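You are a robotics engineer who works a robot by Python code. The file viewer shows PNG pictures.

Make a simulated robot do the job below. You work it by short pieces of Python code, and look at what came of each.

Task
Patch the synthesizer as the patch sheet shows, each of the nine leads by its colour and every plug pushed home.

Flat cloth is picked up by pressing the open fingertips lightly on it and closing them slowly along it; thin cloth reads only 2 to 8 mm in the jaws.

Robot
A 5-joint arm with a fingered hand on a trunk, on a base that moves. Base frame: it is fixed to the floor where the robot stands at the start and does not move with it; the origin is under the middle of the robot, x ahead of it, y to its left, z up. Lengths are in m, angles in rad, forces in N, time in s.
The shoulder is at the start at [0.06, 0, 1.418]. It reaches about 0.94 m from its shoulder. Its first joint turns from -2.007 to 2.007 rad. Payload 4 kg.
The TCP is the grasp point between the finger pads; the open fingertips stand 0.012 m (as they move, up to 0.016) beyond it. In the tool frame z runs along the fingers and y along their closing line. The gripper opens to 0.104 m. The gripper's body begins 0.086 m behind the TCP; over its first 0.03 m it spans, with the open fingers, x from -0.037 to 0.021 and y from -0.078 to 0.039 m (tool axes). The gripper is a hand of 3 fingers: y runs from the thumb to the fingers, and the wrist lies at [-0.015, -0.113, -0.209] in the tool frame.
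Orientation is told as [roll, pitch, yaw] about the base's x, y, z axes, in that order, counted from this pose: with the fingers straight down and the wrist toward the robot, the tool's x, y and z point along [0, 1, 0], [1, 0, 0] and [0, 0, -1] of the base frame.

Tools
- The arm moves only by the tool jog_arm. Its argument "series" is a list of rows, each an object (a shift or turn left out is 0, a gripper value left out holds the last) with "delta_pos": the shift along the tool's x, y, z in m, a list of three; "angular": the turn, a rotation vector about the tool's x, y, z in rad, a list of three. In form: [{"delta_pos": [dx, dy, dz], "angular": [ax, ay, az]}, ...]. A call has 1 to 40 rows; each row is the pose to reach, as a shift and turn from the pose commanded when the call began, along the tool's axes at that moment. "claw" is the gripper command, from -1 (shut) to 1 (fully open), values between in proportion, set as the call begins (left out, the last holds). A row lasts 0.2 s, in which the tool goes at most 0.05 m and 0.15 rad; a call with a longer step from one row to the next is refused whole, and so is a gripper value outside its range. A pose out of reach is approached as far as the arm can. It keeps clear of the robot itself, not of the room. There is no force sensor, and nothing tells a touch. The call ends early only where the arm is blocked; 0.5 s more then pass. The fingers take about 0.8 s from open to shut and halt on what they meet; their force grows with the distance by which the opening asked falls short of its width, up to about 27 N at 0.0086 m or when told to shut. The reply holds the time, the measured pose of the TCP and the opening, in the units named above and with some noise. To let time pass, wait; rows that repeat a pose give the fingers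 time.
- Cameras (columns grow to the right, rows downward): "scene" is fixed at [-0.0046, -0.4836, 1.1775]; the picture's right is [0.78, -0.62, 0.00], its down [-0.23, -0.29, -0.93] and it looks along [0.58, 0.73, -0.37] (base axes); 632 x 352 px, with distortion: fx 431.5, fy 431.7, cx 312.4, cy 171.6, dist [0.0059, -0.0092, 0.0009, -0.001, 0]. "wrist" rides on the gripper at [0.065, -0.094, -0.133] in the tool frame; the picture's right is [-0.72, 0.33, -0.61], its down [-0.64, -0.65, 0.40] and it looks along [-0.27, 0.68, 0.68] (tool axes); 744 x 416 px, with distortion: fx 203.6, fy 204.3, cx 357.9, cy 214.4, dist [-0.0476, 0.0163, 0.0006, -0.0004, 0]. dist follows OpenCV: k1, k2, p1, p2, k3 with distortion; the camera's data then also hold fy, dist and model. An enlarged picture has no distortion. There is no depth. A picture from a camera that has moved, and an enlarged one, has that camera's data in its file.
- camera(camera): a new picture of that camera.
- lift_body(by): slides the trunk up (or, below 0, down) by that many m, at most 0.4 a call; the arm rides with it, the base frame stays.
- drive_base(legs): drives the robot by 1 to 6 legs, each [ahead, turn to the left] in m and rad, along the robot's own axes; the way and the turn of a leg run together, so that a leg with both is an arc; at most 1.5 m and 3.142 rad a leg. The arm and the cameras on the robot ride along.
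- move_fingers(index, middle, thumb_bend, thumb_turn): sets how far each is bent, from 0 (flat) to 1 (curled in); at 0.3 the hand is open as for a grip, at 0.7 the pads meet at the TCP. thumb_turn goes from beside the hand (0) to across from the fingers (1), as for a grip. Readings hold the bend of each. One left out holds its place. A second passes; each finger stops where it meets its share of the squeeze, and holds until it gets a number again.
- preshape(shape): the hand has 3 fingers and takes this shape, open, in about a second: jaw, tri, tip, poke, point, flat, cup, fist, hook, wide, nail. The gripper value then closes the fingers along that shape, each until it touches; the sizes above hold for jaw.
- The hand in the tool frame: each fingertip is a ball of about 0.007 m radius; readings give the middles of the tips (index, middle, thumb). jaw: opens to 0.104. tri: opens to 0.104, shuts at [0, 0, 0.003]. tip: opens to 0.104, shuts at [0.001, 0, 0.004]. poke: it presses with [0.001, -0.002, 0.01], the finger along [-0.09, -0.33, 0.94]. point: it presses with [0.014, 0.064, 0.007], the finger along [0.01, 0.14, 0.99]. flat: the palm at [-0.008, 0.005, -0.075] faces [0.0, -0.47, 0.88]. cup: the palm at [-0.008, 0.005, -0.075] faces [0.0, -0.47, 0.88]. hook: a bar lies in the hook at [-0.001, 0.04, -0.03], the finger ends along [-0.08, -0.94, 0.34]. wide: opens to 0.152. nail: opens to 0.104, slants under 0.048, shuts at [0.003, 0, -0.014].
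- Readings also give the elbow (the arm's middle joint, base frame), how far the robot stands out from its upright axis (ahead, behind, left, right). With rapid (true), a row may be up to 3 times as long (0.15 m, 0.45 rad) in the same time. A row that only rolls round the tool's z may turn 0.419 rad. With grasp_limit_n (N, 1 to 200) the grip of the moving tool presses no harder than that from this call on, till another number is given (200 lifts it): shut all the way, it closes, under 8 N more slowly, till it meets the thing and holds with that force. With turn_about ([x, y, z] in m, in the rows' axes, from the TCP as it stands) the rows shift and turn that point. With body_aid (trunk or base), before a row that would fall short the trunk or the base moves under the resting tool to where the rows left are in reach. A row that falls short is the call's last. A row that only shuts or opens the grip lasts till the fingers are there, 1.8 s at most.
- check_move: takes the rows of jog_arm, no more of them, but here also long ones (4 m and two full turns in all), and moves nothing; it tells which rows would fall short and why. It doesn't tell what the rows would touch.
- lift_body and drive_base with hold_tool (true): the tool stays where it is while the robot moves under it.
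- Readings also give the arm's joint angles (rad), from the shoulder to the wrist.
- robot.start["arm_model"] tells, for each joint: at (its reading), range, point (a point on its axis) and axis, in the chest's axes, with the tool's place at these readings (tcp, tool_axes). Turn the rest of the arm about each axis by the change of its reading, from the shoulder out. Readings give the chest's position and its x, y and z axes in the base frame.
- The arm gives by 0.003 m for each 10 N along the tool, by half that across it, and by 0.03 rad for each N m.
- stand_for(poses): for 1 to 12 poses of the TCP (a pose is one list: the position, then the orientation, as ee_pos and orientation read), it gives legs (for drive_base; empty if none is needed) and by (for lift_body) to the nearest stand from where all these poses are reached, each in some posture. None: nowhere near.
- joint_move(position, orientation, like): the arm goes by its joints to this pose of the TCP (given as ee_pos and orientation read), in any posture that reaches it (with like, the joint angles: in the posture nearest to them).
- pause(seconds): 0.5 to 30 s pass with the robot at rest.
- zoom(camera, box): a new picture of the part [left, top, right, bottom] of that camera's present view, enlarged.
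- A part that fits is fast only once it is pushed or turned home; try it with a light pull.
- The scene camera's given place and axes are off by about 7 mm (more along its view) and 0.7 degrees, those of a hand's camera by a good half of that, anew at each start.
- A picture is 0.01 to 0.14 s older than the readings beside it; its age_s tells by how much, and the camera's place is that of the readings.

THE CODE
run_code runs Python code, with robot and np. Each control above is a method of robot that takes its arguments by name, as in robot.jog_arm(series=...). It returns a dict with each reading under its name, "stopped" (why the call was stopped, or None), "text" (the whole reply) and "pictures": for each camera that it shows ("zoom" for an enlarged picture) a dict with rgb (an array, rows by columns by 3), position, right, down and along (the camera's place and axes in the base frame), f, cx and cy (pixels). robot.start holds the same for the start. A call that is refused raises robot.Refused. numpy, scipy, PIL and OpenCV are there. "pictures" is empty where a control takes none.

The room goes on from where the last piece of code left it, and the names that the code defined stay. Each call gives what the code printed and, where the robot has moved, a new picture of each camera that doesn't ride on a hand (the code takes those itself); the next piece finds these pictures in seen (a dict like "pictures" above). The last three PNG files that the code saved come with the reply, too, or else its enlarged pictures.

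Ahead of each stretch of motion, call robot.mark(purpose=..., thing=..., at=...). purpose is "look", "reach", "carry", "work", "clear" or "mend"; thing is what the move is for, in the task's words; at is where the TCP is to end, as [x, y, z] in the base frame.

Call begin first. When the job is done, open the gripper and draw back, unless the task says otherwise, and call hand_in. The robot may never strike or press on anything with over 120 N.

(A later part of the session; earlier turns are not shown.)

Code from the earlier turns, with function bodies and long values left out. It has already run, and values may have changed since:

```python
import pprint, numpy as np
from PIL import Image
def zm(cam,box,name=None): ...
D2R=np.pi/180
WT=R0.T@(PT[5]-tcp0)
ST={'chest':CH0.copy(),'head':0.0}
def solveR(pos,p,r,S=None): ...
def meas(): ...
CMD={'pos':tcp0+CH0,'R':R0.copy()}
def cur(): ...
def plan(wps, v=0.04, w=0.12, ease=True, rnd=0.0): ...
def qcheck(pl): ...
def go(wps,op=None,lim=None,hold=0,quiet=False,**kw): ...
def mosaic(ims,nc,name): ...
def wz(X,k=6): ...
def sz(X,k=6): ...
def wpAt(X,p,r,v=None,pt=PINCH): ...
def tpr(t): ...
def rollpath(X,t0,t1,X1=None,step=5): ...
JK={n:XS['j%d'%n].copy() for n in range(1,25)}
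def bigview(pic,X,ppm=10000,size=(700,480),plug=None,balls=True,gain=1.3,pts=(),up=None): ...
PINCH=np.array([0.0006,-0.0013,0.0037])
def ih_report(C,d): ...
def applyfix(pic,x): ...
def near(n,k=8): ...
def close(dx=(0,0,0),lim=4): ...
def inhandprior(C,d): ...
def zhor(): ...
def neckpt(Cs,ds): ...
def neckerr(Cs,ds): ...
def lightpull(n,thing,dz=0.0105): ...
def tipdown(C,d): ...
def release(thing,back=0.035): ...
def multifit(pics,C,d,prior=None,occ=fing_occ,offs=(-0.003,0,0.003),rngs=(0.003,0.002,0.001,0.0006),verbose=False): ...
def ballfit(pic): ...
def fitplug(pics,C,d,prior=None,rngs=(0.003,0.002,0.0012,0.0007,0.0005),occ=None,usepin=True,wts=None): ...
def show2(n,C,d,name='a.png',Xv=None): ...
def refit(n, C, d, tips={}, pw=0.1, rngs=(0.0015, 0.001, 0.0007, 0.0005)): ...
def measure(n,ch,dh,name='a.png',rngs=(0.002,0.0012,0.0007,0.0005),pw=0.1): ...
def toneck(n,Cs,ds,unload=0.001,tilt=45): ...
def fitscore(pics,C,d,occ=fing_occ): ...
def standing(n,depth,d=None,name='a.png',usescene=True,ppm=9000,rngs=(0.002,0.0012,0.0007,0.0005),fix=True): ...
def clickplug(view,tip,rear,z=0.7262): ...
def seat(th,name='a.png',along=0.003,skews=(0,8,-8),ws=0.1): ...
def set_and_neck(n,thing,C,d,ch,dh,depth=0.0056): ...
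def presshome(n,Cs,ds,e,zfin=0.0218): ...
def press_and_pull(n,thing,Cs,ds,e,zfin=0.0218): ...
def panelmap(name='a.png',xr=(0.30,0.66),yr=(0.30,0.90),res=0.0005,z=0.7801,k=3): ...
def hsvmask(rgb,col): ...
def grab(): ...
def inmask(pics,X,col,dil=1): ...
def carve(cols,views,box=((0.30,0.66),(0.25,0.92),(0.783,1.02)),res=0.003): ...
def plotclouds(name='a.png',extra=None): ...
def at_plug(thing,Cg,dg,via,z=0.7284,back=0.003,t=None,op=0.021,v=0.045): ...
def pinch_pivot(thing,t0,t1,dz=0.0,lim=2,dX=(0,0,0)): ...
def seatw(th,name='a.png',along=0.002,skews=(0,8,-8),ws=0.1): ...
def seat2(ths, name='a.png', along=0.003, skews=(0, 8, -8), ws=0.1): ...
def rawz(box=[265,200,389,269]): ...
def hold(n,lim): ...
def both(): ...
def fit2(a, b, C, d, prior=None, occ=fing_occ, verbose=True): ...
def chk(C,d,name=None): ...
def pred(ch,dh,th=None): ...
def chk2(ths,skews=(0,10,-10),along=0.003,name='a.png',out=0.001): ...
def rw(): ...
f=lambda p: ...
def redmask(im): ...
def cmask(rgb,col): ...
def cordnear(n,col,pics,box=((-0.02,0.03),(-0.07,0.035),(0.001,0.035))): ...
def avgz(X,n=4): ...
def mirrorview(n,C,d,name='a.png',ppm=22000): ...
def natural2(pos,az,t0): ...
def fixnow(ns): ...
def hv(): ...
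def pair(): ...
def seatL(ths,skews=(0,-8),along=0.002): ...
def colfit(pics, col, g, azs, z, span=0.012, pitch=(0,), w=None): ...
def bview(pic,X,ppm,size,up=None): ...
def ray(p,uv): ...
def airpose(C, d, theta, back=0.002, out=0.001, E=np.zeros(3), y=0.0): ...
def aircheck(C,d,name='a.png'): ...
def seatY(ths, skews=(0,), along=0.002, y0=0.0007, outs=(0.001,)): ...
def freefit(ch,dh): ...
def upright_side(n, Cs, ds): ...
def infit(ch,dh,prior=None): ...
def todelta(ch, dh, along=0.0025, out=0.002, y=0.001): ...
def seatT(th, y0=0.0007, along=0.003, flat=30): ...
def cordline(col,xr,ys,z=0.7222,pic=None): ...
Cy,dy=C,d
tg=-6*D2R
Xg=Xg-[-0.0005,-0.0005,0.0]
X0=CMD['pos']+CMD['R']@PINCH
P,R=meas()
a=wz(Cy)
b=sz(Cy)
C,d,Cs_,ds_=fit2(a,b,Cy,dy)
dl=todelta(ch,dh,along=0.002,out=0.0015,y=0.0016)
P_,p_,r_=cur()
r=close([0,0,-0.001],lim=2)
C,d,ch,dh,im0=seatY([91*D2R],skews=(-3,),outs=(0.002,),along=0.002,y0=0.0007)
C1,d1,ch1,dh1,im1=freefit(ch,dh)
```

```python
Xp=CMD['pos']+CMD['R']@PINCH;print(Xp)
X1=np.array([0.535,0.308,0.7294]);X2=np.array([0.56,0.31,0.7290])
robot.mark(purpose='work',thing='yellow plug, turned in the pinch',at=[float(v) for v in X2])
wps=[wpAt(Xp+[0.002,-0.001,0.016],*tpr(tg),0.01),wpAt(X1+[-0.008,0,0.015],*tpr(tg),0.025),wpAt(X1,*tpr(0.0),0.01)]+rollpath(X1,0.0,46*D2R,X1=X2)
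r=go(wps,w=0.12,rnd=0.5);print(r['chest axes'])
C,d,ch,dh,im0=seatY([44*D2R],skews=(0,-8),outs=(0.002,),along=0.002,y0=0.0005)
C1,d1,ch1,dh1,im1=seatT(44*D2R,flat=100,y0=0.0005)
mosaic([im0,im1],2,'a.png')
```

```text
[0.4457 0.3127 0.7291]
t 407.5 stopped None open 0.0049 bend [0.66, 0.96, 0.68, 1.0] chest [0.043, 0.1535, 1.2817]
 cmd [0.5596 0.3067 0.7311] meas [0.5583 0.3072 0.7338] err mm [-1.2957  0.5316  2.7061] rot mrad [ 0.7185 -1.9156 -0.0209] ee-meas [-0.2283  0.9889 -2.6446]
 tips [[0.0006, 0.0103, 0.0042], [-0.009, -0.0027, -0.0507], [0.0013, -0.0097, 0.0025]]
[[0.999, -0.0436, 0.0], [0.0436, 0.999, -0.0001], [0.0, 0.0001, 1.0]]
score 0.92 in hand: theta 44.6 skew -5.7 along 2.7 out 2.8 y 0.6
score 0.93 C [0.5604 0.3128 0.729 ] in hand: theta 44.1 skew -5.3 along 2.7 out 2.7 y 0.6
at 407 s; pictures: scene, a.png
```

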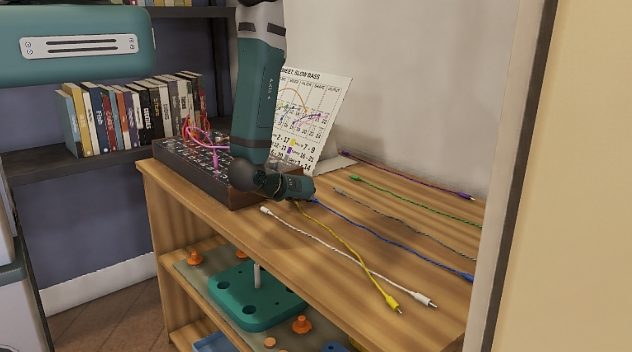

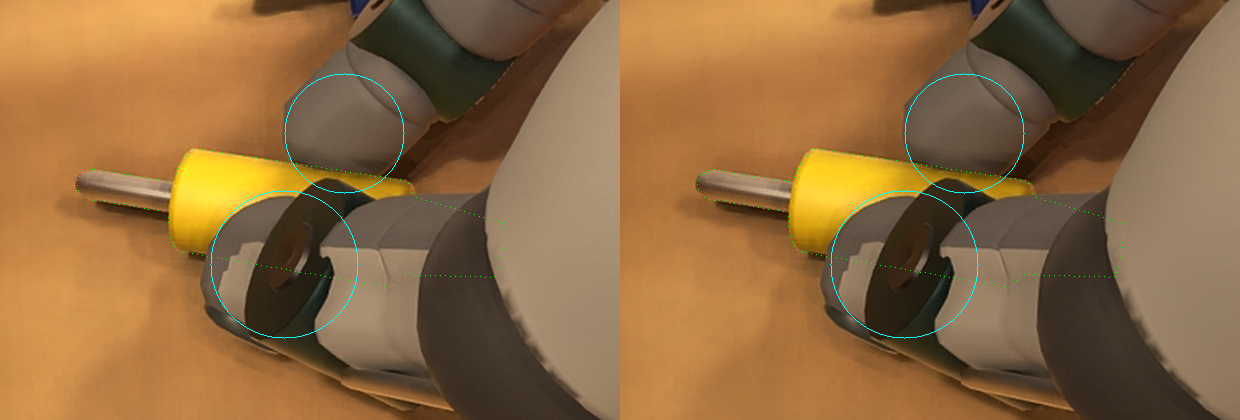

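```python
Xp=CMD['pos']+CMD['R']@PINCH
X3=np.array([0.6155,0.3205,0.7283])
robot.mark(purpose='work',thing='yellow plug, propped on the blue plug for a deeper pinch',at=[float(v) for v in X3])
t46=tpr(46*D2R)
r=go([wpAt(Xp+[0.002,0.002,0.016],*t46,0.008),wpAt(X3+[-0.003,0,0.016],*t46,0.018),wpAt(X3+[0,0,0.0045],*t46,0.006)],rnd=0.5)
C,d,ch,dh,im0=seatY([35*D2R,44*D2R],skews=(0,-8),outs=(0.003,),along=0.002,y0=0.002)
mosaic([im0,bigview(sz(X3),X3,6000,(620,420),plug=(C,d))],2,'a.png')
```

```text
t 409.7 stopped None open 0.0068 bend [0.67, 0.96, 0.68, 1.0] chest [0.043, 0.1536, 1.2817]
 cmd [0.6144 0.318  0.7354] meas [0.6144 0.3181 0.7365] err mm [0.017  0.09   1.0853] rot mrad [ 0.4218  0.1364 -1.9298] ee-meas [-1.1267  0.7346 -1.0249]
 tips [[0.0006, 0.0103, 0.0042], [-0.009, -0.0027, -0.0507], [-0.0002, -0.0095, 0.0031]]
score 0.92 in hand: theta 35.6 skew -5.5 along 3.0 out 5.5 y 2.0
at 410 s; pictures: scene, a.png
```

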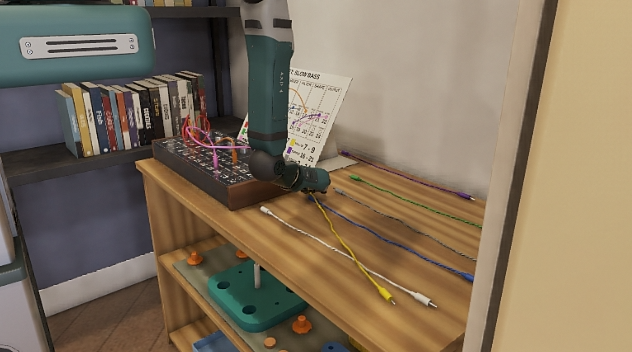

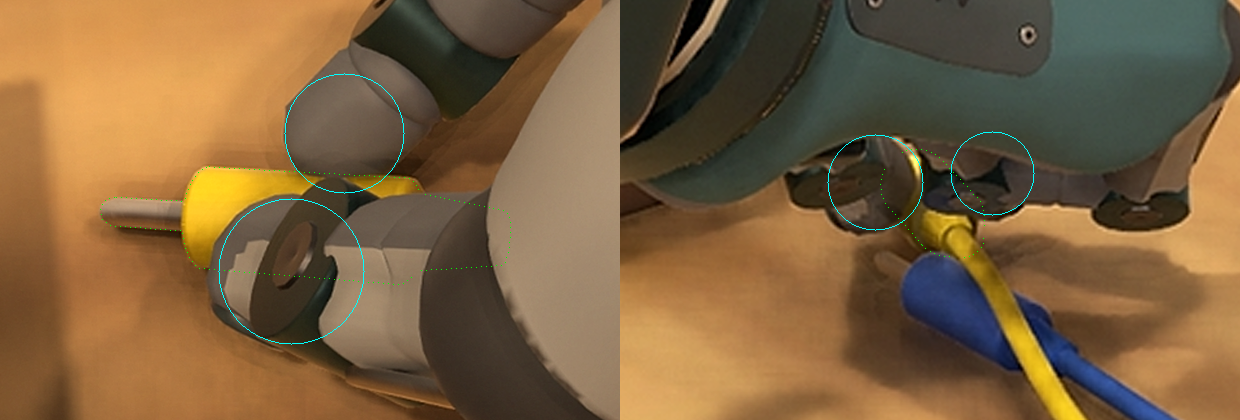

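```python
P_,p_,r_=cur();y_=CMD['R'][:,1]
r=go([(P_,p_,r_),(P_+0.0012*y_+[0,0,-0.0042],p_,r_,0.002)],op=0.0158,lim=4,hold=0);print(r['chest axes'])
C,d,ch,dh,im0=seatY([35*D2R],skews=(0,-8),outs=(0.002,),along=0.003,y0=0.0007)
C1,d1,ch1,dh1,im1=freefit(ch,dh)
mosaic([im0,bigview(sz(X3),X3,6000,(620,420),plug=(C,d))],2,'a.png')
```

```text
t 411.5 stopped None open 0.0159 bend [0.64, 0.93, 0.64, 1.0] chest [0.0429, 0.1534, 1.2817]
 cmd [0.6155 0.3174 0.7312] meas [0.6144 0.3181 0.7318] err mm [-1.0417  0.688   0.5339] rot mrad [-2.1383 -1.1447  0.432 ] ee-meas [-0.3111 -0.5703  0.4264]
 tips [[0.0002, 0.0138, 0.0034], [-0.0082, -0.0038, -0.0473], [0.0006, -0.0154, 0.0028]]
[[0.999, -0.0436, 0.0001], [0.0436, 0.999, 0.0], [-0.0001, 0.0, 1.0]]
score 0.90 in hand: theta 34.2 skew -4.7 along 1.2 out -0.9 y 0.8
free 0.913 in hand: theta 34.7 skew -5.3 along 2.0 out 0.2 y 1.8
at 412 s; pictures: scene, a.png
```

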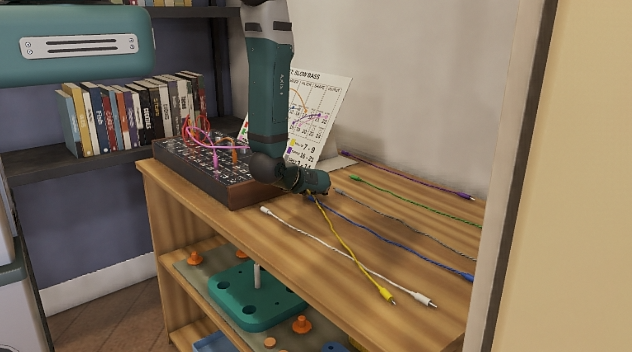

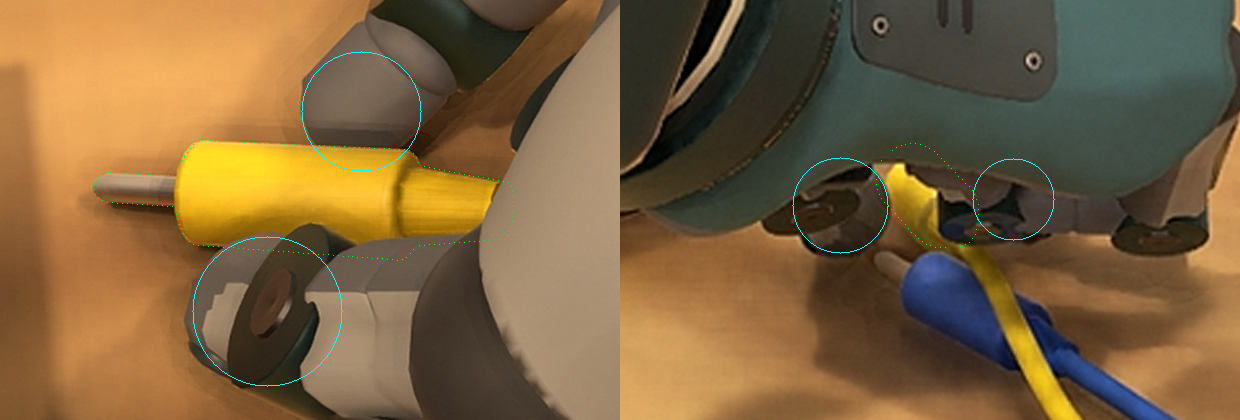

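```python
import inspect
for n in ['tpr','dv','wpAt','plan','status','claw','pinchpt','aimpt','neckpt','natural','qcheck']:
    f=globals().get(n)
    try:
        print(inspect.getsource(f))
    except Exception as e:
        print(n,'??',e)
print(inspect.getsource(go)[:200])
C,d,ch,dh,im=seatY([34*D2R],skews=(0,-5),along=0.0015,outs=(0.0,))
full=robot.camera(camera='scene')['pictures']['scene']['rgb']
Image.fromarray(im).save('a.png');Image.fromarray(full).resize((1264,704),Image.LANCZOS).save('b.png')
Image.fromarray(robot.camera(camera='wrist')['pictures']['wrist']['rgb']).resize((1488,832),Image.LANCZOS).save('c.png')
```

```text
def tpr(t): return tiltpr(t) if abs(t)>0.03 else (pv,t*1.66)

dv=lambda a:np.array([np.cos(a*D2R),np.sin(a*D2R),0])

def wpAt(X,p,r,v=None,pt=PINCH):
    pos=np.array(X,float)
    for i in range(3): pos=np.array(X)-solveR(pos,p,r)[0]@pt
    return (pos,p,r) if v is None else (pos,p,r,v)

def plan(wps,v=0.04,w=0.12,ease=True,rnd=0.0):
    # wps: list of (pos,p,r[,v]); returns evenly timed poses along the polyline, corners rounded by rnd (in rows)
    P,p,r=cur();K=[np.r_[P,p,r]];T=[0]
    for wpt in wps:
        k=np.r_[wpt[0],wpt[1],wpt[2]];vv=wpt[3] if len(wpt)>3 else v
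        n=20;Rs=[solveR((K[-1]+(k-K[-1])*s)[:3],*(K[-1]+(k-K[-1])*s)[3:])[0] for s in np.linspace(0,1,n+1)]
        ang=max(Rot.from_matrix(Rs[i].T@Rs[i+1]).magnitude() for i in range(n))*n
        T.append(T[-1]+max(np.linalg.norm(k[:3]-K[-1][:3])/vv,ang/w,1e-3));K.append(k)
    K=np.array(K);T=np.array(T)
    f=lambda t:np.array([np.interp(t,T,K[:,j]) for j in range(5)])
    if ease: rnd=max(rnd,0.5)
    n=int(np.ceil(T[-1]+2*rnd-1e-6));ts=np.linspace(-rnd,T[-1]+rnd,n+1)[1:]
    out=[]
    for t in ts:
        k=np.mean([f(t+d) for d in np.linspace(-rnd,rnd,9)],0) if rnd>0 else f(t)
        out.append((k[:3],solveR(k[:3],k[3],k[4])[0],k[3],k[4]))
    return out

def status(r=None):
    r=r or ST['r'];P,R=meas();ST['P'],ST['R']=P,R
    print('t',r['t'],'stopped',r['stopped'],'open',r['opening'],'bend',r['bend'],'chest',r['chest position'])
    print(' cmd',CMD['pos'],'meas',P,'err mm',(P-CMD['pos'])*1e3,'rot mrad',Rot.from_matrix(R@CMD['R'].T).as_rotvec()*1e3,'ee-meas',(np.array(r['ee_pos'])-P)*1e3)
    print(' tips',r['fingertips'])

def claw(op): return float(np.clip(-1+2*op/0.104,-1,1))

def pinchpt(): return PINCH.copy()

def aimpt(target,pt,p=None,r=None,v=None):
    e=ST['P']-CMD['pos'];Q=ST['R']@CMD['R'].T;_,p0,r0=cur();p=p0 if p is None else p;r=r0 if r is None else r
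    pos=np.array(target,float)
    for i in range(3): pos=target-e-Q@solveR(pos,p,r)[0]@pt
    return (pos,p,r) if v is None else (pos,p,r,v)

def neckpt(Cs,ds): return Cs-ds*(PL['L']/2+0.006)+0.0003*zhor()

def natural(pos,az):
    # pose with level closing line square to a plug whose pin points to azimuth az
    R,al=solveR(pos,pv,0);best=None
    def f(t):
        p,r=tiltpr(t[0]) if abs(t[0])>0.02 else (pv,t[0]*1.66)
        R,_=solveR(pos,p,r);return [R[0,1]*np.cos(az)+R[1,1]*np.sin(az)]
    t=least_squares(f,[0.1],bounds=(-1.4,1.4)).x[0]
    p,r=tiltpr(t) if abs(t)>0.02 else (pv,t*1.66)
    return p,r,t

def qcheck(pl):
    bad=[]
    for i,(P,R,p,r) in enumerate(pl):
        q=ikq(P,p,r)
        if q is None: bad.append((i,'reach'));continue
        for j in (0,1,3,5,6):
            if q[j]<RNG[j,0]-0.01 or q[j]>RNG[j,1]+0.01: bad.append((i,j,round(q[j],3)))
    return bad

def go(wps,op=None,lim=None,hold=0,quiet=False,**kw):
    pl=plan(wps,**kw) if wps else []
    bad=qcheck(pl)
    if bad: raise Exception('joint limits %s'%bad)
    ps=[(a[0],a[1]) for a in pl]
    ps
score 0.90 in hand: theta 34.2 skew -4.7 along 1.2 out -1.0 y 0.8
at 412 s; pictures: a.png, b.png, c.png
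```

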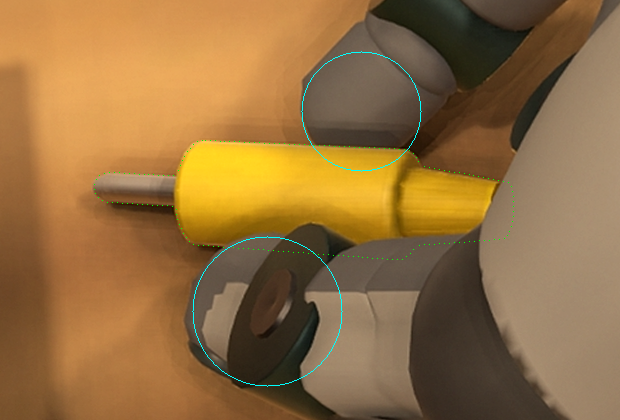

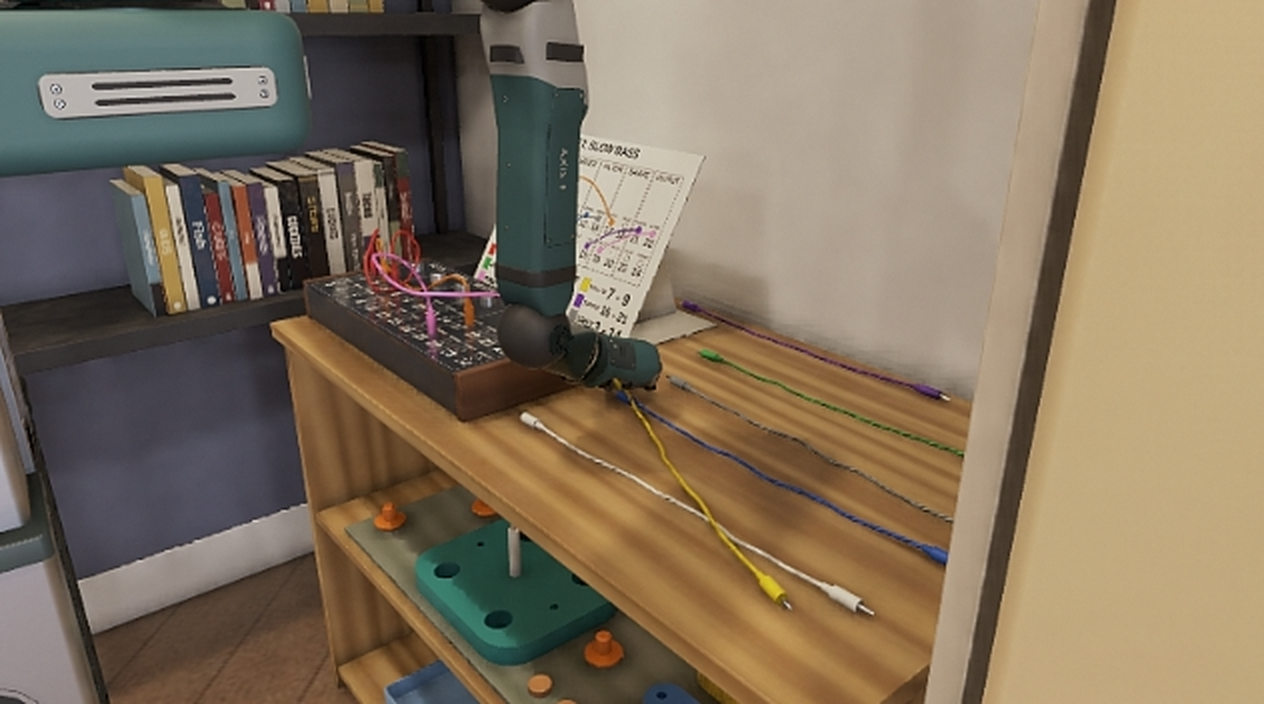

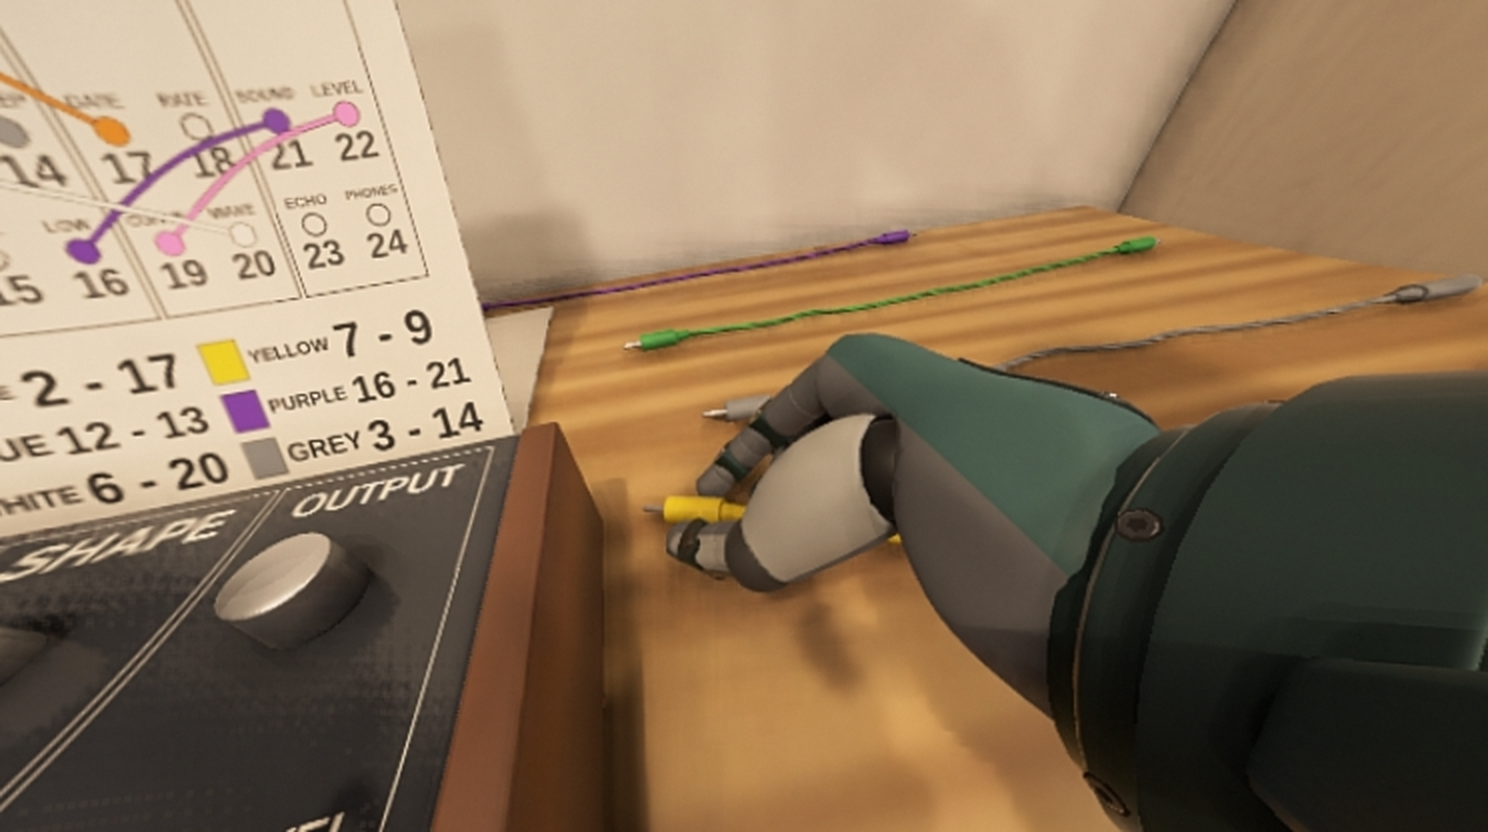

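```python
robot.mark(purpose='reach',thing='yellow lead, left plug',at=[float(x) for x in CMD['pos']+[0,0,0.0012]])
r=close([0,0,0.0012],lim=2)
C,d,ch,dh,im=seatY([34*D2R,39*D2R],skews=(0,-5),along=0.0015,outs=(0.001,))
C2,d2,ch2,dh2,im2=freefit(ch,dh)
mosaic([im,im2],2,'a.png')
```

```text
t 412.9 stopped None open 0.011 bend [0.66, 0.95, 0.66, 1.0] chest [0.043, 0.1536, 1.2816]
 cmd [0.6155 0.3174 0.7324] meas [0.615  0.3177 0.7332] err mm [-0.4756  0.282   0.7536] rot mrad [-2.264   0.4797  0.0929] ee-meas [-0.0773 -0.2643  0.4068]
 tips [[0.001, 0.0108, 0.0046], [-0.0091, -0.0035, -0.0507], [0.0, -0.0126, 0.0035]]
score 0.94 in hand: theta 35.6 skew -4.9 along 1.4 out -0.1 y 0.7
free 0.934 in hand: theta 35.8 skew -5.1 along 1.6 out 0.3 y 1.0
at 413 s; pictures: scene, a.png
```

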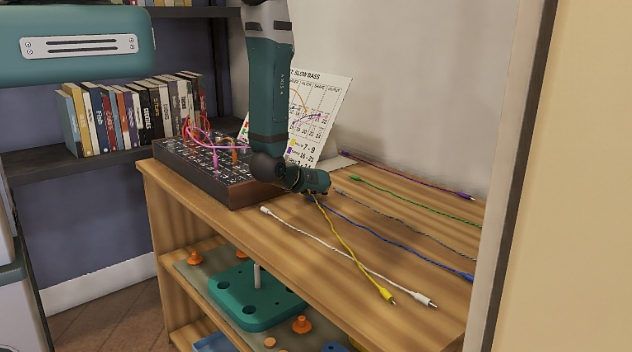

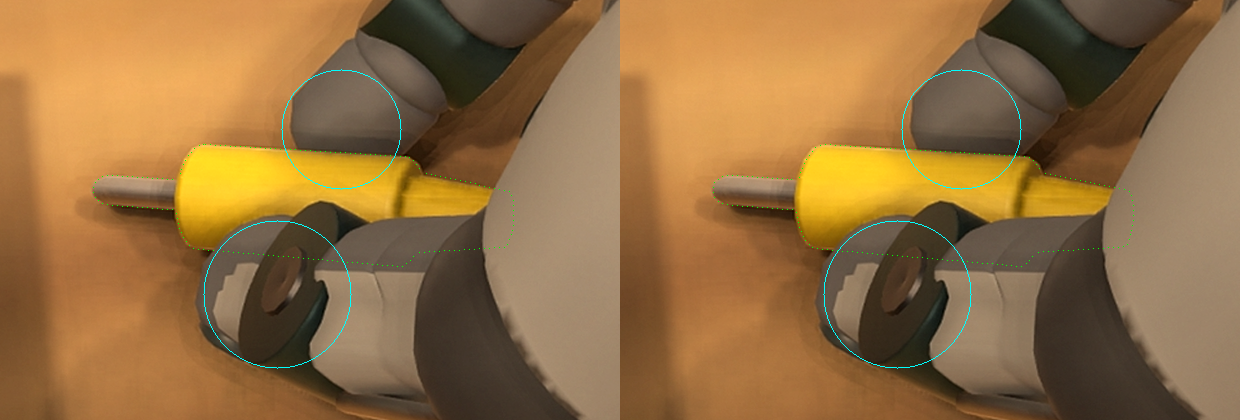

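```python
X0=CMD['pos']+CMD['R']@PINCH;t0=46*D2R;t1=-36*D2R
print(X0,cur(),tpr(t0))
Xa=X0+[0,0,0.018];Xb=np.array([0.590,0.305,0.815])
W=[wpAt(Xa,*cur()[1:],0.012)]+rollpath(Xa,t0,t1,Xb)
W2=[wpAt([0.578,0.36,0.865],*tpr(t1)),wpAt([0.565,0.50,0.87],*tpr(t1)),wpAt([0.53,0.60,0.868],*tpr(t1))]
for w_ in W[::3]+[W[-1]]+W2:
    R=solveR(*w_[:3])[0];print(np.round(w_[0],3),'cam',np.round(w_[0]+R@np.array([0.065,-0.094,-0.133]),3),'wrist',np.round(w_[0]+R@WT,3),'pin',np.round(R@dh,2))
print(qcheck(plan(W+W2,v=0.03,w=0.11)),len(plan(W,v=0.03,w=0.11)))
```

```text
[0.6158 0.3207 0.7303] (array([0.6155, 0.3174, 0.7324]), np.float64(0.5880676098044357), np.float64(1.0442098323897981)) (np.float64(0.5880674789415755), np.float64(1.0443664682844949))
[0.615 0.318 0.751] cam [0.508 0.321 0.89 ] wrist [0.437 0.234 0.886] pin [ 0.41  0.9  -0.14]
[0.612 0.315 0.763] cam [0.519 0.335 0.91 ] wrist [0.462 0.241 0.933] pin [ 0.24  0.89 -0.39]
[0.608 0.313 0.775] cam [0.517 0.347 0.921] wrist [0.486 0.251 0.971] pin [ 0.01  0.8  -0.6 ]
[0.604 0.312 0.787] cam [0.499 0.349 0.923] wrist [0.498 0.263 0.996] pin [-0.22  0.58 -0.78]
[0.599 0.31  0.799] cam [0.47  0.336 0.916] wrist [0.488 0.273 1.007] pin [-0.29  0.29 -0.91]
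[0.593 0.309 0.811] cam [0.443 0.313 0.901] wrist [0.459 0.274 1.005] pin [-0.18  0.04 -0.98]
[0.589 0.307 0.818] cam [0.429 0.297 0.888] wrist [0.435 0.27  0.997] pin [-0.04 -0.08 -1.  ]
[0.576 0.361 0.868] cam [0.417 0.334 0.937] wrist [0.427 0.308 1.046] pin [-0.03 -0.08 -1.  ]
[0.563 0.501 0.873] cam [0.414 0.439 0.942] wrist [0.429 0.415 1.051] pin [-0.01 -0.09 -1.  ]
[0.528 0.6   0.871] cam [0.391 0.515 0.94 ] wrist [0.41  0.495 1.049] pin [ 0.   -0.09 -1.  ]
[] 22
at 413 s; pictures: none, as the robot has not moved
```

```python
robot.mark(purpose='carry',thing='yellow lead, left plug to jack 9',at=[float(x) for x in JK[9]+[0,0,0.045]])
r=go(W,op=0,lim=7,v=0.03,w=0.11)
C,d,ch,dh,im=seatY([30*D2R,36*D2R,42*D2R],skews=(0,-5),along=0.0015,outs=(0.001,))
mosaic([im],1,'a.png')
Image.fromarray(robot.camera(camera='wrist')['pictures']['wrist']['rgb']).resize((1488,832),Image.LANCZOS).save('c.png')
```

```text
t 417.7 stopped None open 0.0112 bend [0.67, 0.97, 0.66, 1.0] chest [0.0431, 0.1537, 1.2817]
 cmd [0.5893 0.307  0.8183] meas [0.5899 0.3073 0.8189] err mm [0.6826 0.3102 0.52  ] rot mrad [ 1.3136 -0.6958  3.8515] ee-meas [-0.4477  1.0886 -1.066 ]
 tips [[0.001, 0.0108, 0.0046], [-0.0092, -0.0027, -0.0526], [0.0013, -0.0117, 0.0028]]
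score 0.83 in hand: theta 48.9 skew 1.1 along 2.3 out -0.2 y 1.0
at 418 s; pictures: scene, a.png, c.png
```

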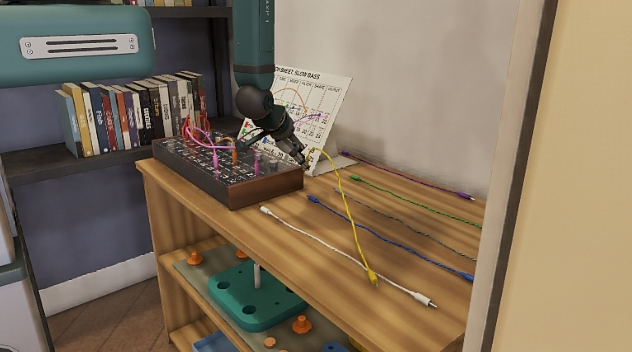

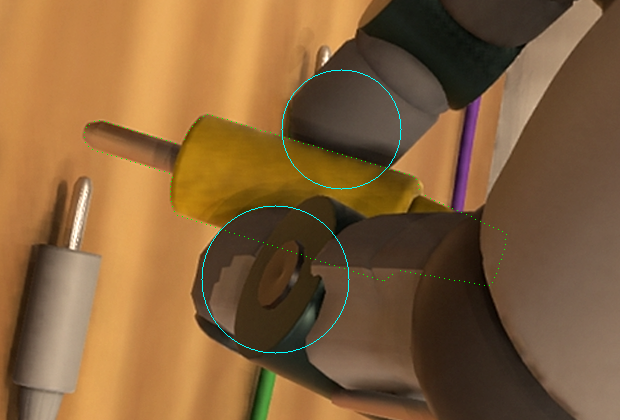

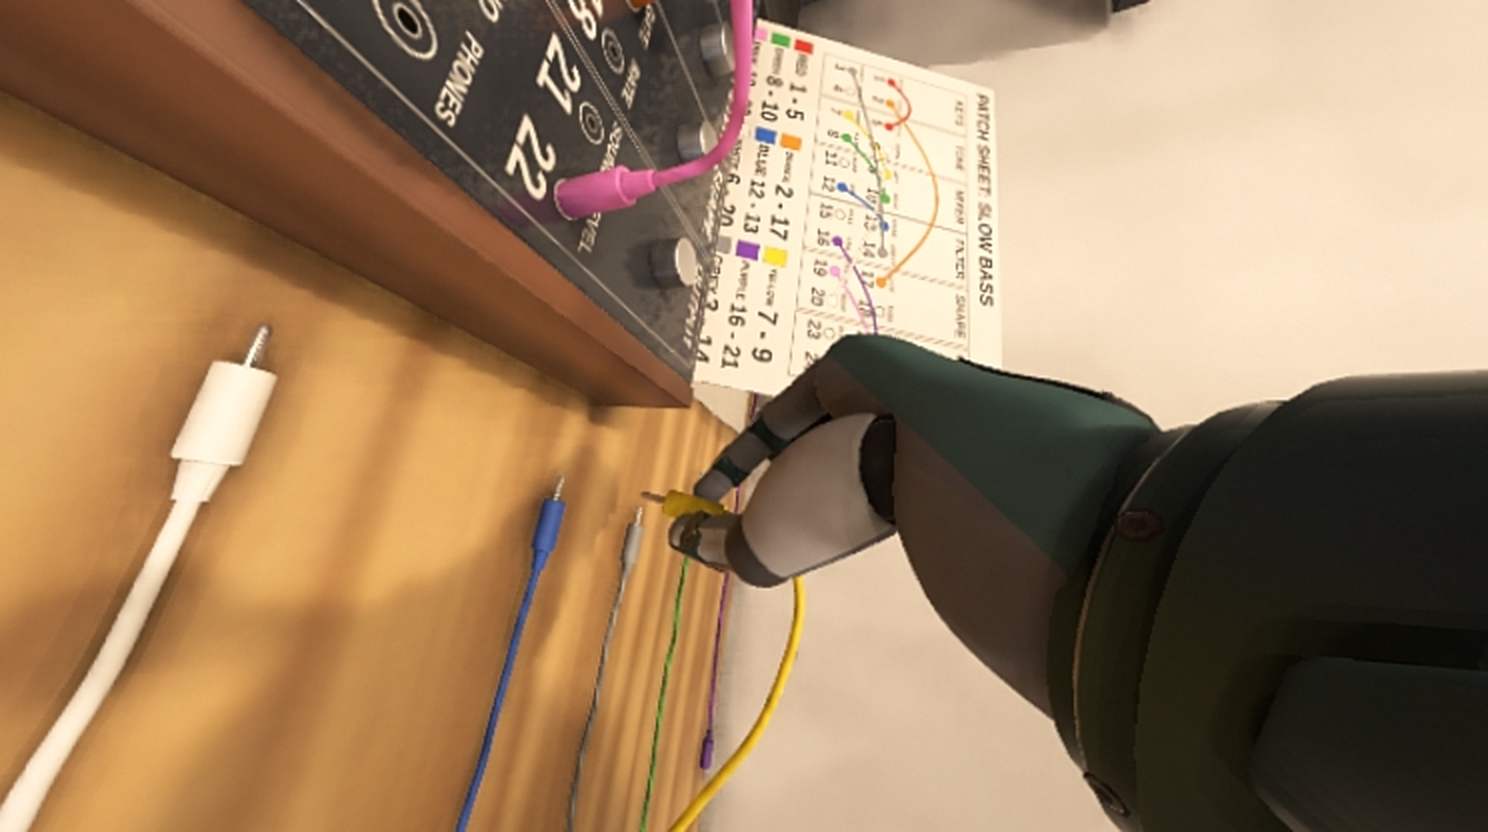

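```python
C2,d2,ch2,dh2,im2=freefit(ch,dh)
C,d,ch,dh=aircheck(C,d)
for n in (9,10,7,8,13,12): print(n,JK[n])
t1=-48*D2R
for X in ([0.585,0.32,0.86],[0.572,0.40,0.868],[0.565,0.50,0.87],[0.53,0.60,0.868],JK[9]+[0,0,0.04]):
    w_=wpAt(X,*tpr(t1));R=solveR(*w_[:3])[0];print(np.round(w_[0],3),'cam',np.round(w_[0]+R@np.array([0.065,-0.094,-0.133]),3),'wrist',np.round(w_[0]+R@WT,3),'pin',np.round(R@dh,2),'y',np.round(R[:,1],2))
```

```text
free 0.904 in hand: theta 51.7 skew -0.7 along 4.3 out 5.7 y 4.9
scores 0.85 0.90 C [0.5915 0.3066 0.8125] d [-0.17    0.1329 -0.9764]
in hand: theta 48.4 skew 1.2 along 3.0 out 0.6 y 1.5
9 [0.5028 0.6577 0.7801]
10 [0.5037 0.6217 0.7801]
7 [0.4449 0.7297 0.7801]
8 [0.446  0.6939 0.7801]
13 [0.5048 0.5839 0.7801]
12 [0.4481 0.6205 0.7801]
[0.583 0.321 0.863] cam [0.415 0.291 0.903] wrist [0.404 0.274 1.014] pin [ 0.    0.02 -1.  ] y [0.39 0.92 0.  ]
[0.569 0.401 0.871] cam [0.408 0.346 0.911] wrist [0.4   0.328 1.022] pin [-0.    0.02 -1.  ] y [0.25 0.97 0.  ]
[0.562 0.501 0.873] cam [0.411 0.421 0.913] wrist [0.406 0.402 1.024] pin [-0.    0.02 -1.  ] y [0.1  0.99 0.  ]
[0.527 0.6   0.871] cam [0.391 0.498 0.911] wrist [0.389 0.478 1.022] pin [-0.01  0.02 -1.  ] y [-0.06  1.    0.  ]
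[0.5   0.658 0.823] cam [0.373 0.543 0.863] wrist [0.373 0.523 0.974] pin [-0.01  0.02 -1.  ] y [-0.15  0.99  0.  ]
at 418 s; pictures: a.png
```

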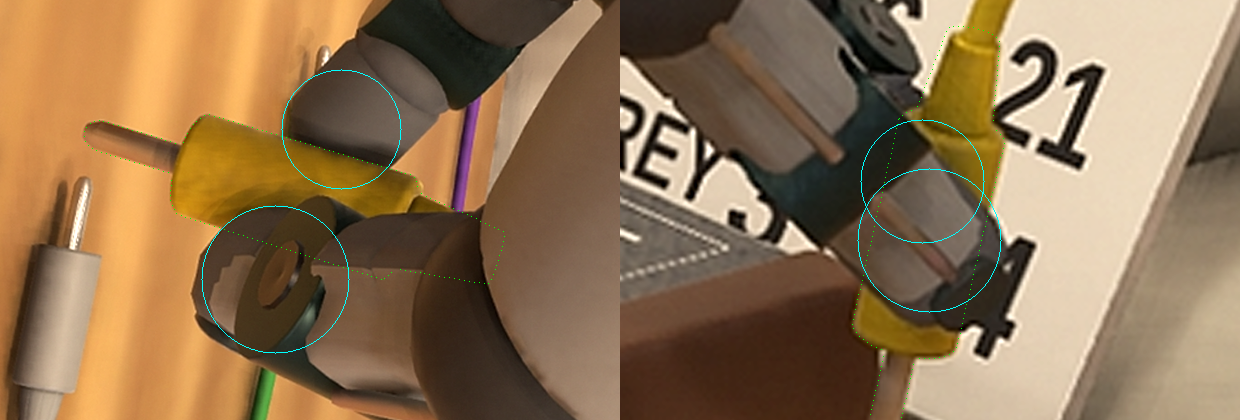

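```python
t1=-48*D2R
W=[wpAt([0.585,0.325,0.862],*tpr(-44*D2R)),wpAt([0.572,0.41,0.878],*tpr(t1)),wpAt([0.56,0.52,0.882],*tpr(t1)),wpAt([0.518,0.62,0.876],*tpr(t1)),wpAt([0.495,0.658,0.850],*tpr(t1),0.02)]
r=go(W,v=0.03,w=0.11,rnd=1.0)
C,d,ch,dh,im=seatY([48*D2R,54*D2R],skews=(0,5),along=0.003,outs=(0.001,))
mosaic([im,bigview(sz(JK[9]+[0,0,0.03],3),JK[9]+[0,0,0.03],3000,(620,420),pts=[JK[9]],up=[0,0,1])],2,'a.png')
Image.fromarray(robot.camera(camera='wrist')['pictures']['wrist']['rgb']).resize((1488,832),Image.LANCZOS).save('c.png')
```

```text
t 421.7 stopped None open 0.0117 bend [0.67, 0.97, 0.66, 1.0] chest [0.043, 0.1538, 1.2817]
 cmd [0.4922 0.6578 0.8525] meas [0.4912 0.6596 0.8517] err mm [-1.0026  1.7841 -0.8845] rot mrad [-0.0006  5.9554  2.0783] ee-meas [-0.3618  1.473   0.0419]
 tips [[0.001, 0.0108, 0.0046], [-0.0092, -0.0027, -0.0526], [0.0013, -0.0117, 0.0028]]
score 0.86 in hand: theta 48.1 skew 6.1 along 1.0 out 0.1 y 0.9
at 425 s; pictures: scene, a.png, c.png
```

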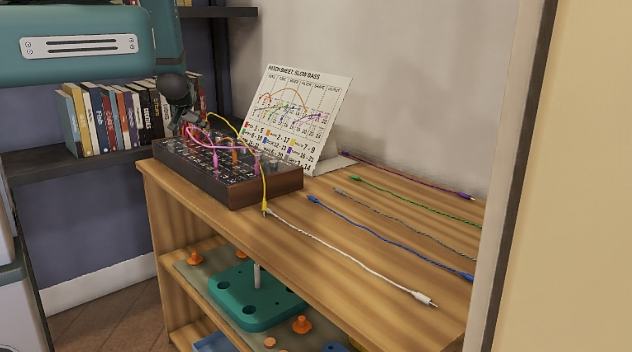

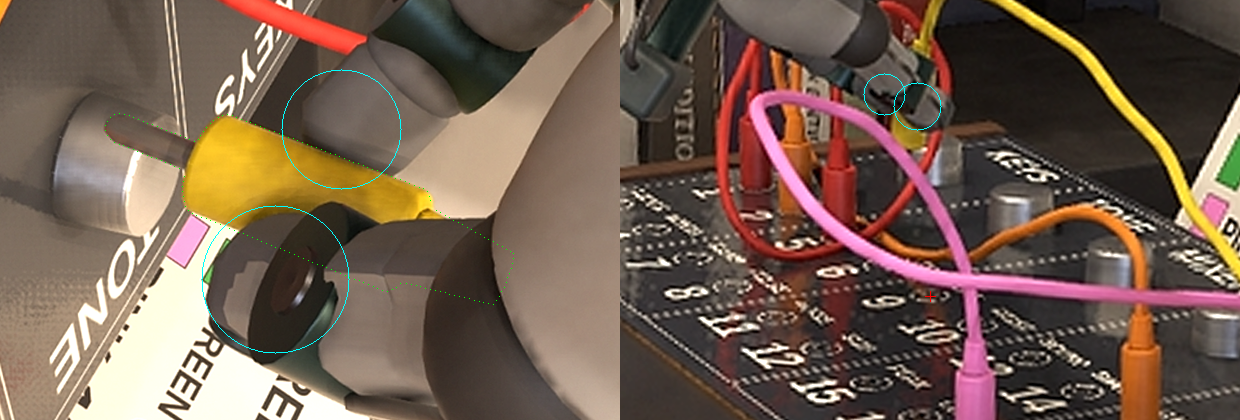

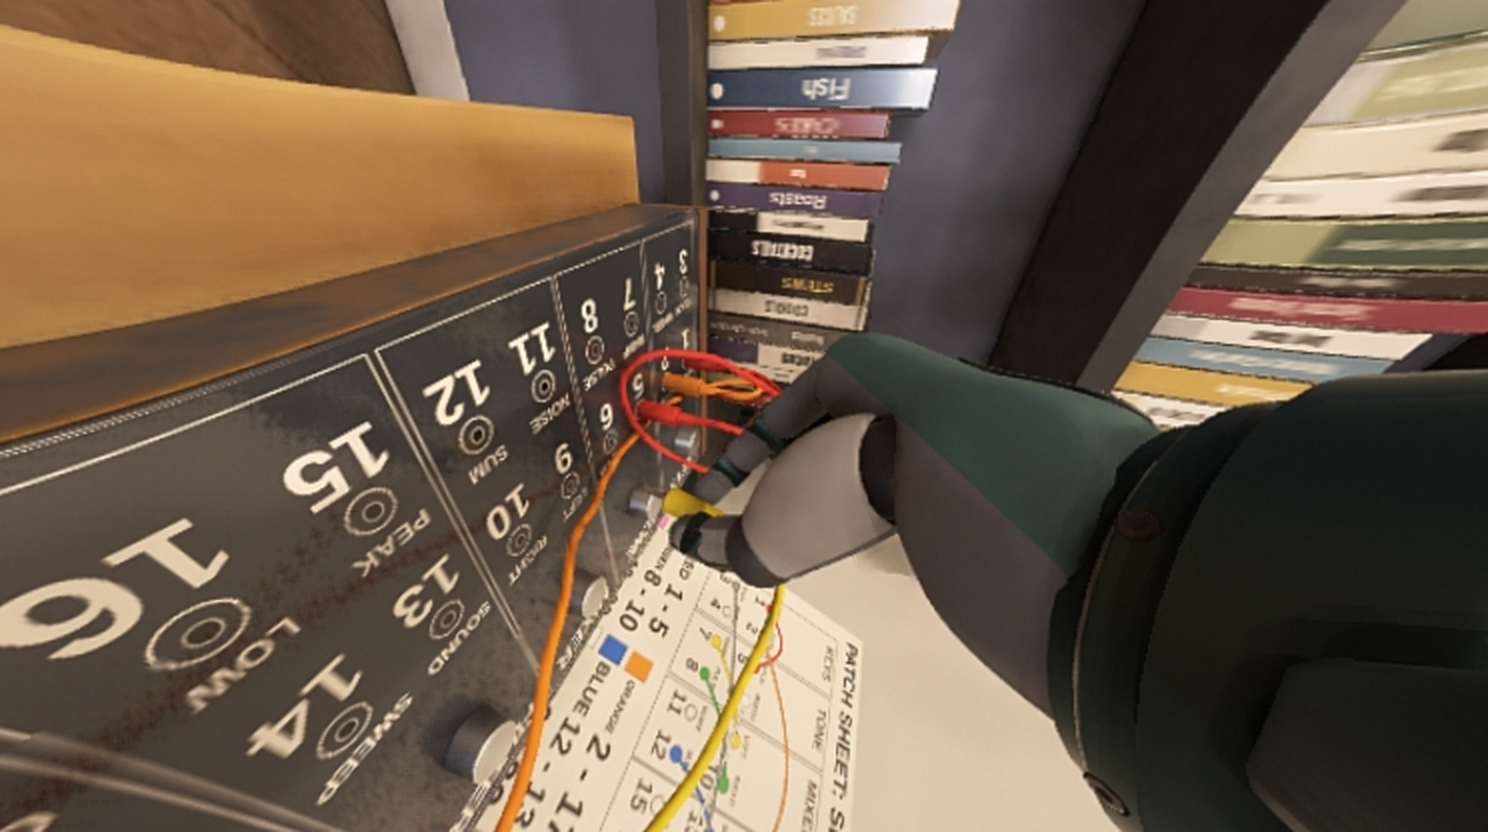

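```python
def cordnear(n,col,x=None,half=(0.03,0.045),zmax=0.07,res=0.001,k=3,show=True):
    if x is None: x=fixnow(near(n,14))
    X0=JK[n]+[0,0,0.02];a=applyfix(wz(X0,k),x);b=sz(X0,6)
    g=np.stack(np.meshgrid(np.arange(-half[0],half[0],res),np.arange(-half[1],half[1],res),np.arange(0.001,zmax,res),indexing='ij'),-1).reshape(-1,3)+JK[n]
    for pics in ([a],[b]): g=g[inmask(pics,g,col)[0]]
    D=(g-JK[n])*1e3
    for y in np.arange(-40,41,8):
        s=np.abs(D[:,1]-y)<1.5
        if s.sum(): print('dy',y,'n',s.sum(),'dx %.1f (%.0f..%.0f) z %.1f (%.0f..%.0f)'%(D[s,0].mean(),D[s,0].min(),D[s,0].max(),D[s,2].mean(),D[s,2].min(),D[s,2].max()))
    if show: mosaic([bigview(p,X0,5000,(620,520),pts=[JK[n]],up=[0,0,1]) for p in (a,b)],2,'a.png')
    return g
g=cordnear(9,'orange')
```

```text
panelfix [9, 10, 6, 11, 12, 8, 13, 15, 14, 16] mm/mrad [ 1.8106 -2.6654 -1.6488 -1.4451  1.9082 -1.2687] rms 0.05354280843001522
dy -40 n 75 dx 7.1 (3..12) z 19.8 (17..22)
dy -32 n 30 dx 4.0 (-8..11) z 17.3 (15..21)
dy -24 n 15 dx -2.3 (-4..-1) z 17.1 (16..18)
dy -16 n 24 dx -10.1 (-30..3) z 21.0 (13..33)
dy -8 n 63 dx -10.1 (-26..6) z 20.0 (10..30)
dy 0 n 118 dx -6.3 (-23..10) z 16.6 (8..28)
dy 8 n 168 dx -2.9 (-20..14) z 13.6 (5..25)
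dy 16 n 202 dx -1.2 (-17..13) z 11.6 (2..23)
dy 24 n 238 dx 2.7 (-13..18) z 8.5 (1..20)
dy 32 n 233 dx 4.4 (-10..16) z 6.8 (1..17)
dy 40 n 186 dx 5.5 (-7..16) z 5.5 (1..15)
at 429 s; pictures: a.png
```

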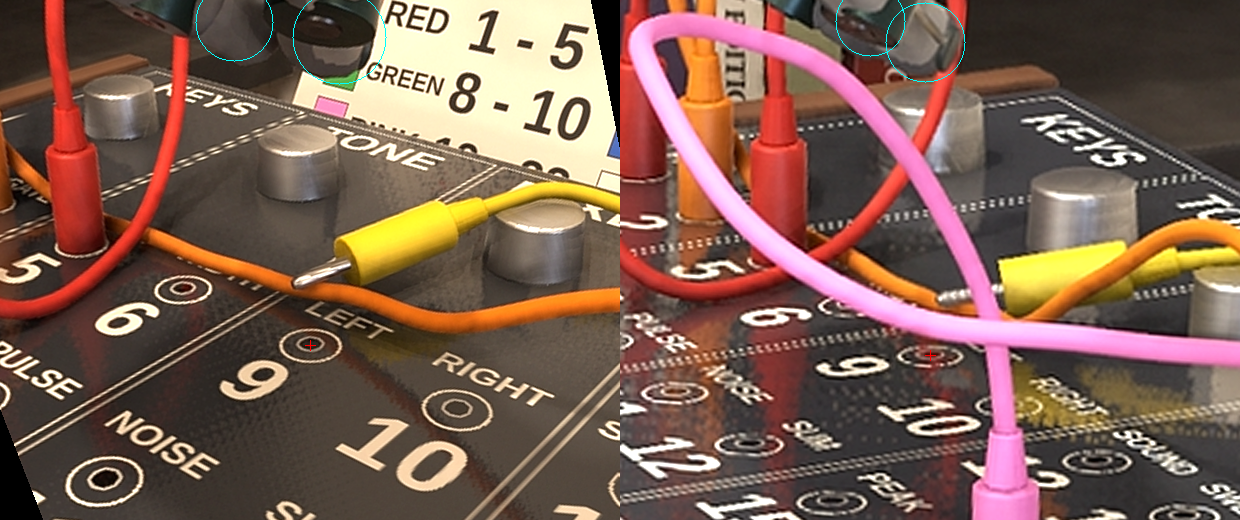

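```python
r=robot.camera(camera='wrist');print({k:r[k] for k in r if k not in('pictures','text')})
Image.fromarray(r['pictures']['wrist']['rgb']).resize((1488,832),Image.LANCZOS).save('c.png')
z=zm('scene',[150,90,330,230],'b.png')
```

```text
{'stopped': None, 'taken': ''}
at 429 s; pictures: c.png, b.png
```

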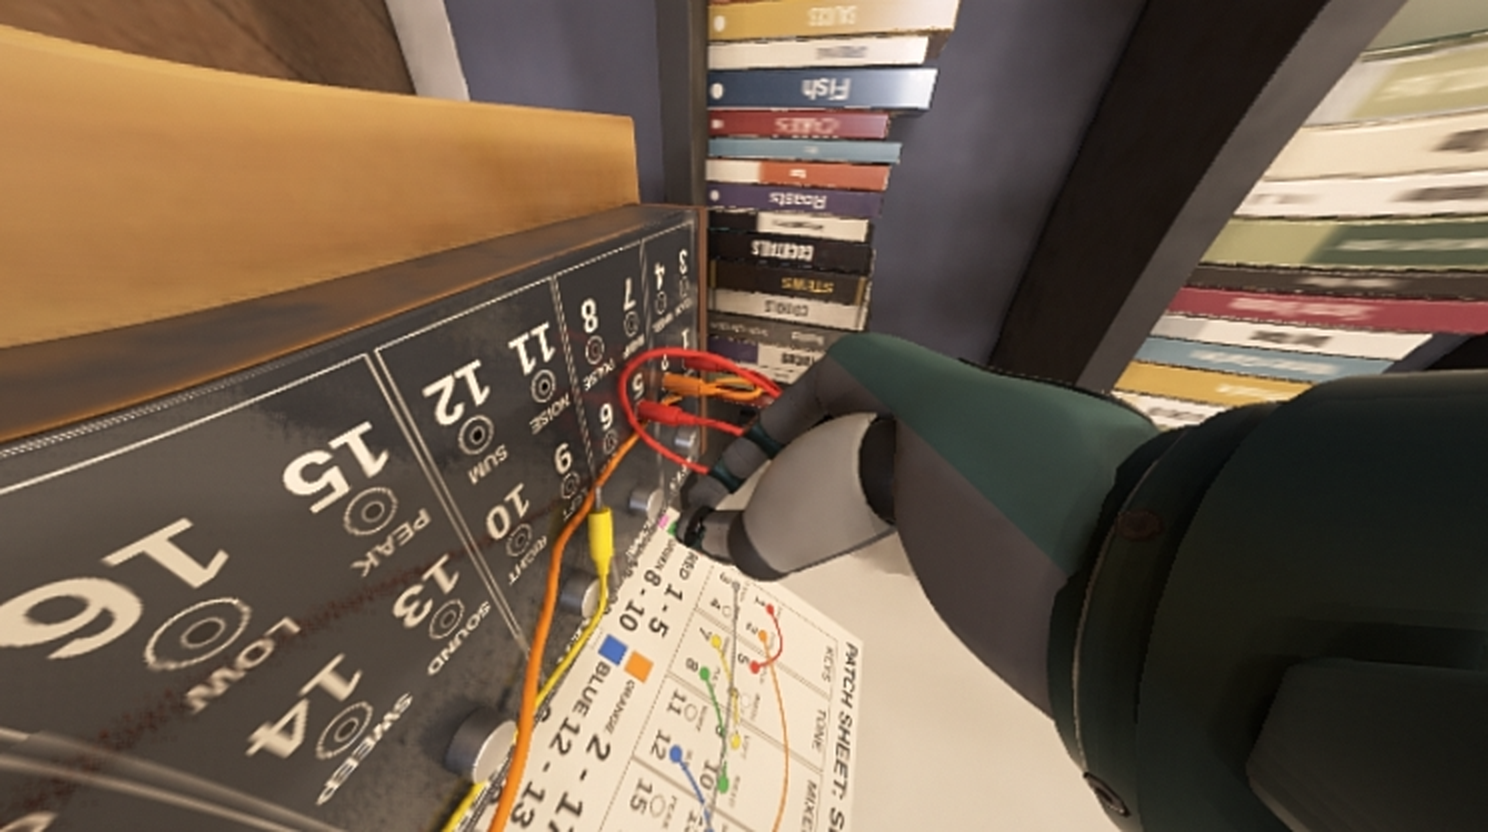

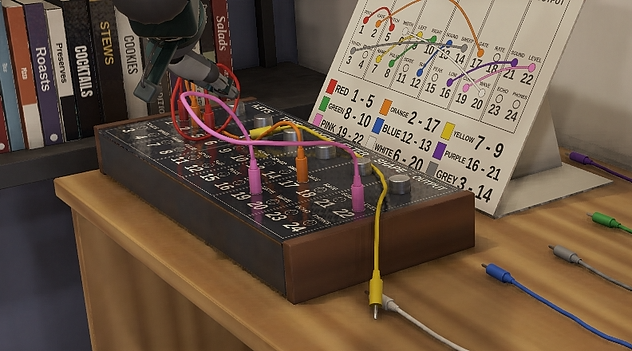

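```python
x=fixnow(near(9,14))
X0=JK[9]+[0.02,-0.005,0.018]
a=applyfix(wz(X0,4),x);b=sz(X0,6)
va=bview(a,X0,6000,(620,520),up=[0,0,1]);vb=bview(b,X0,6000,(620,520),up=[0,0,1])
mosaic([va['rgb'],vb['rgb']],2,'a.png')
```

```text
panelfix [9, 10, 6, 11, 12, 8, 13, 15, 14, 16] mm/mrad [ 1.8106 -2.6657 -1.6484 -1.4455  1.9123 -1.2687] rms 0.05349054863911206
at 429 s; pictures: a.png
```

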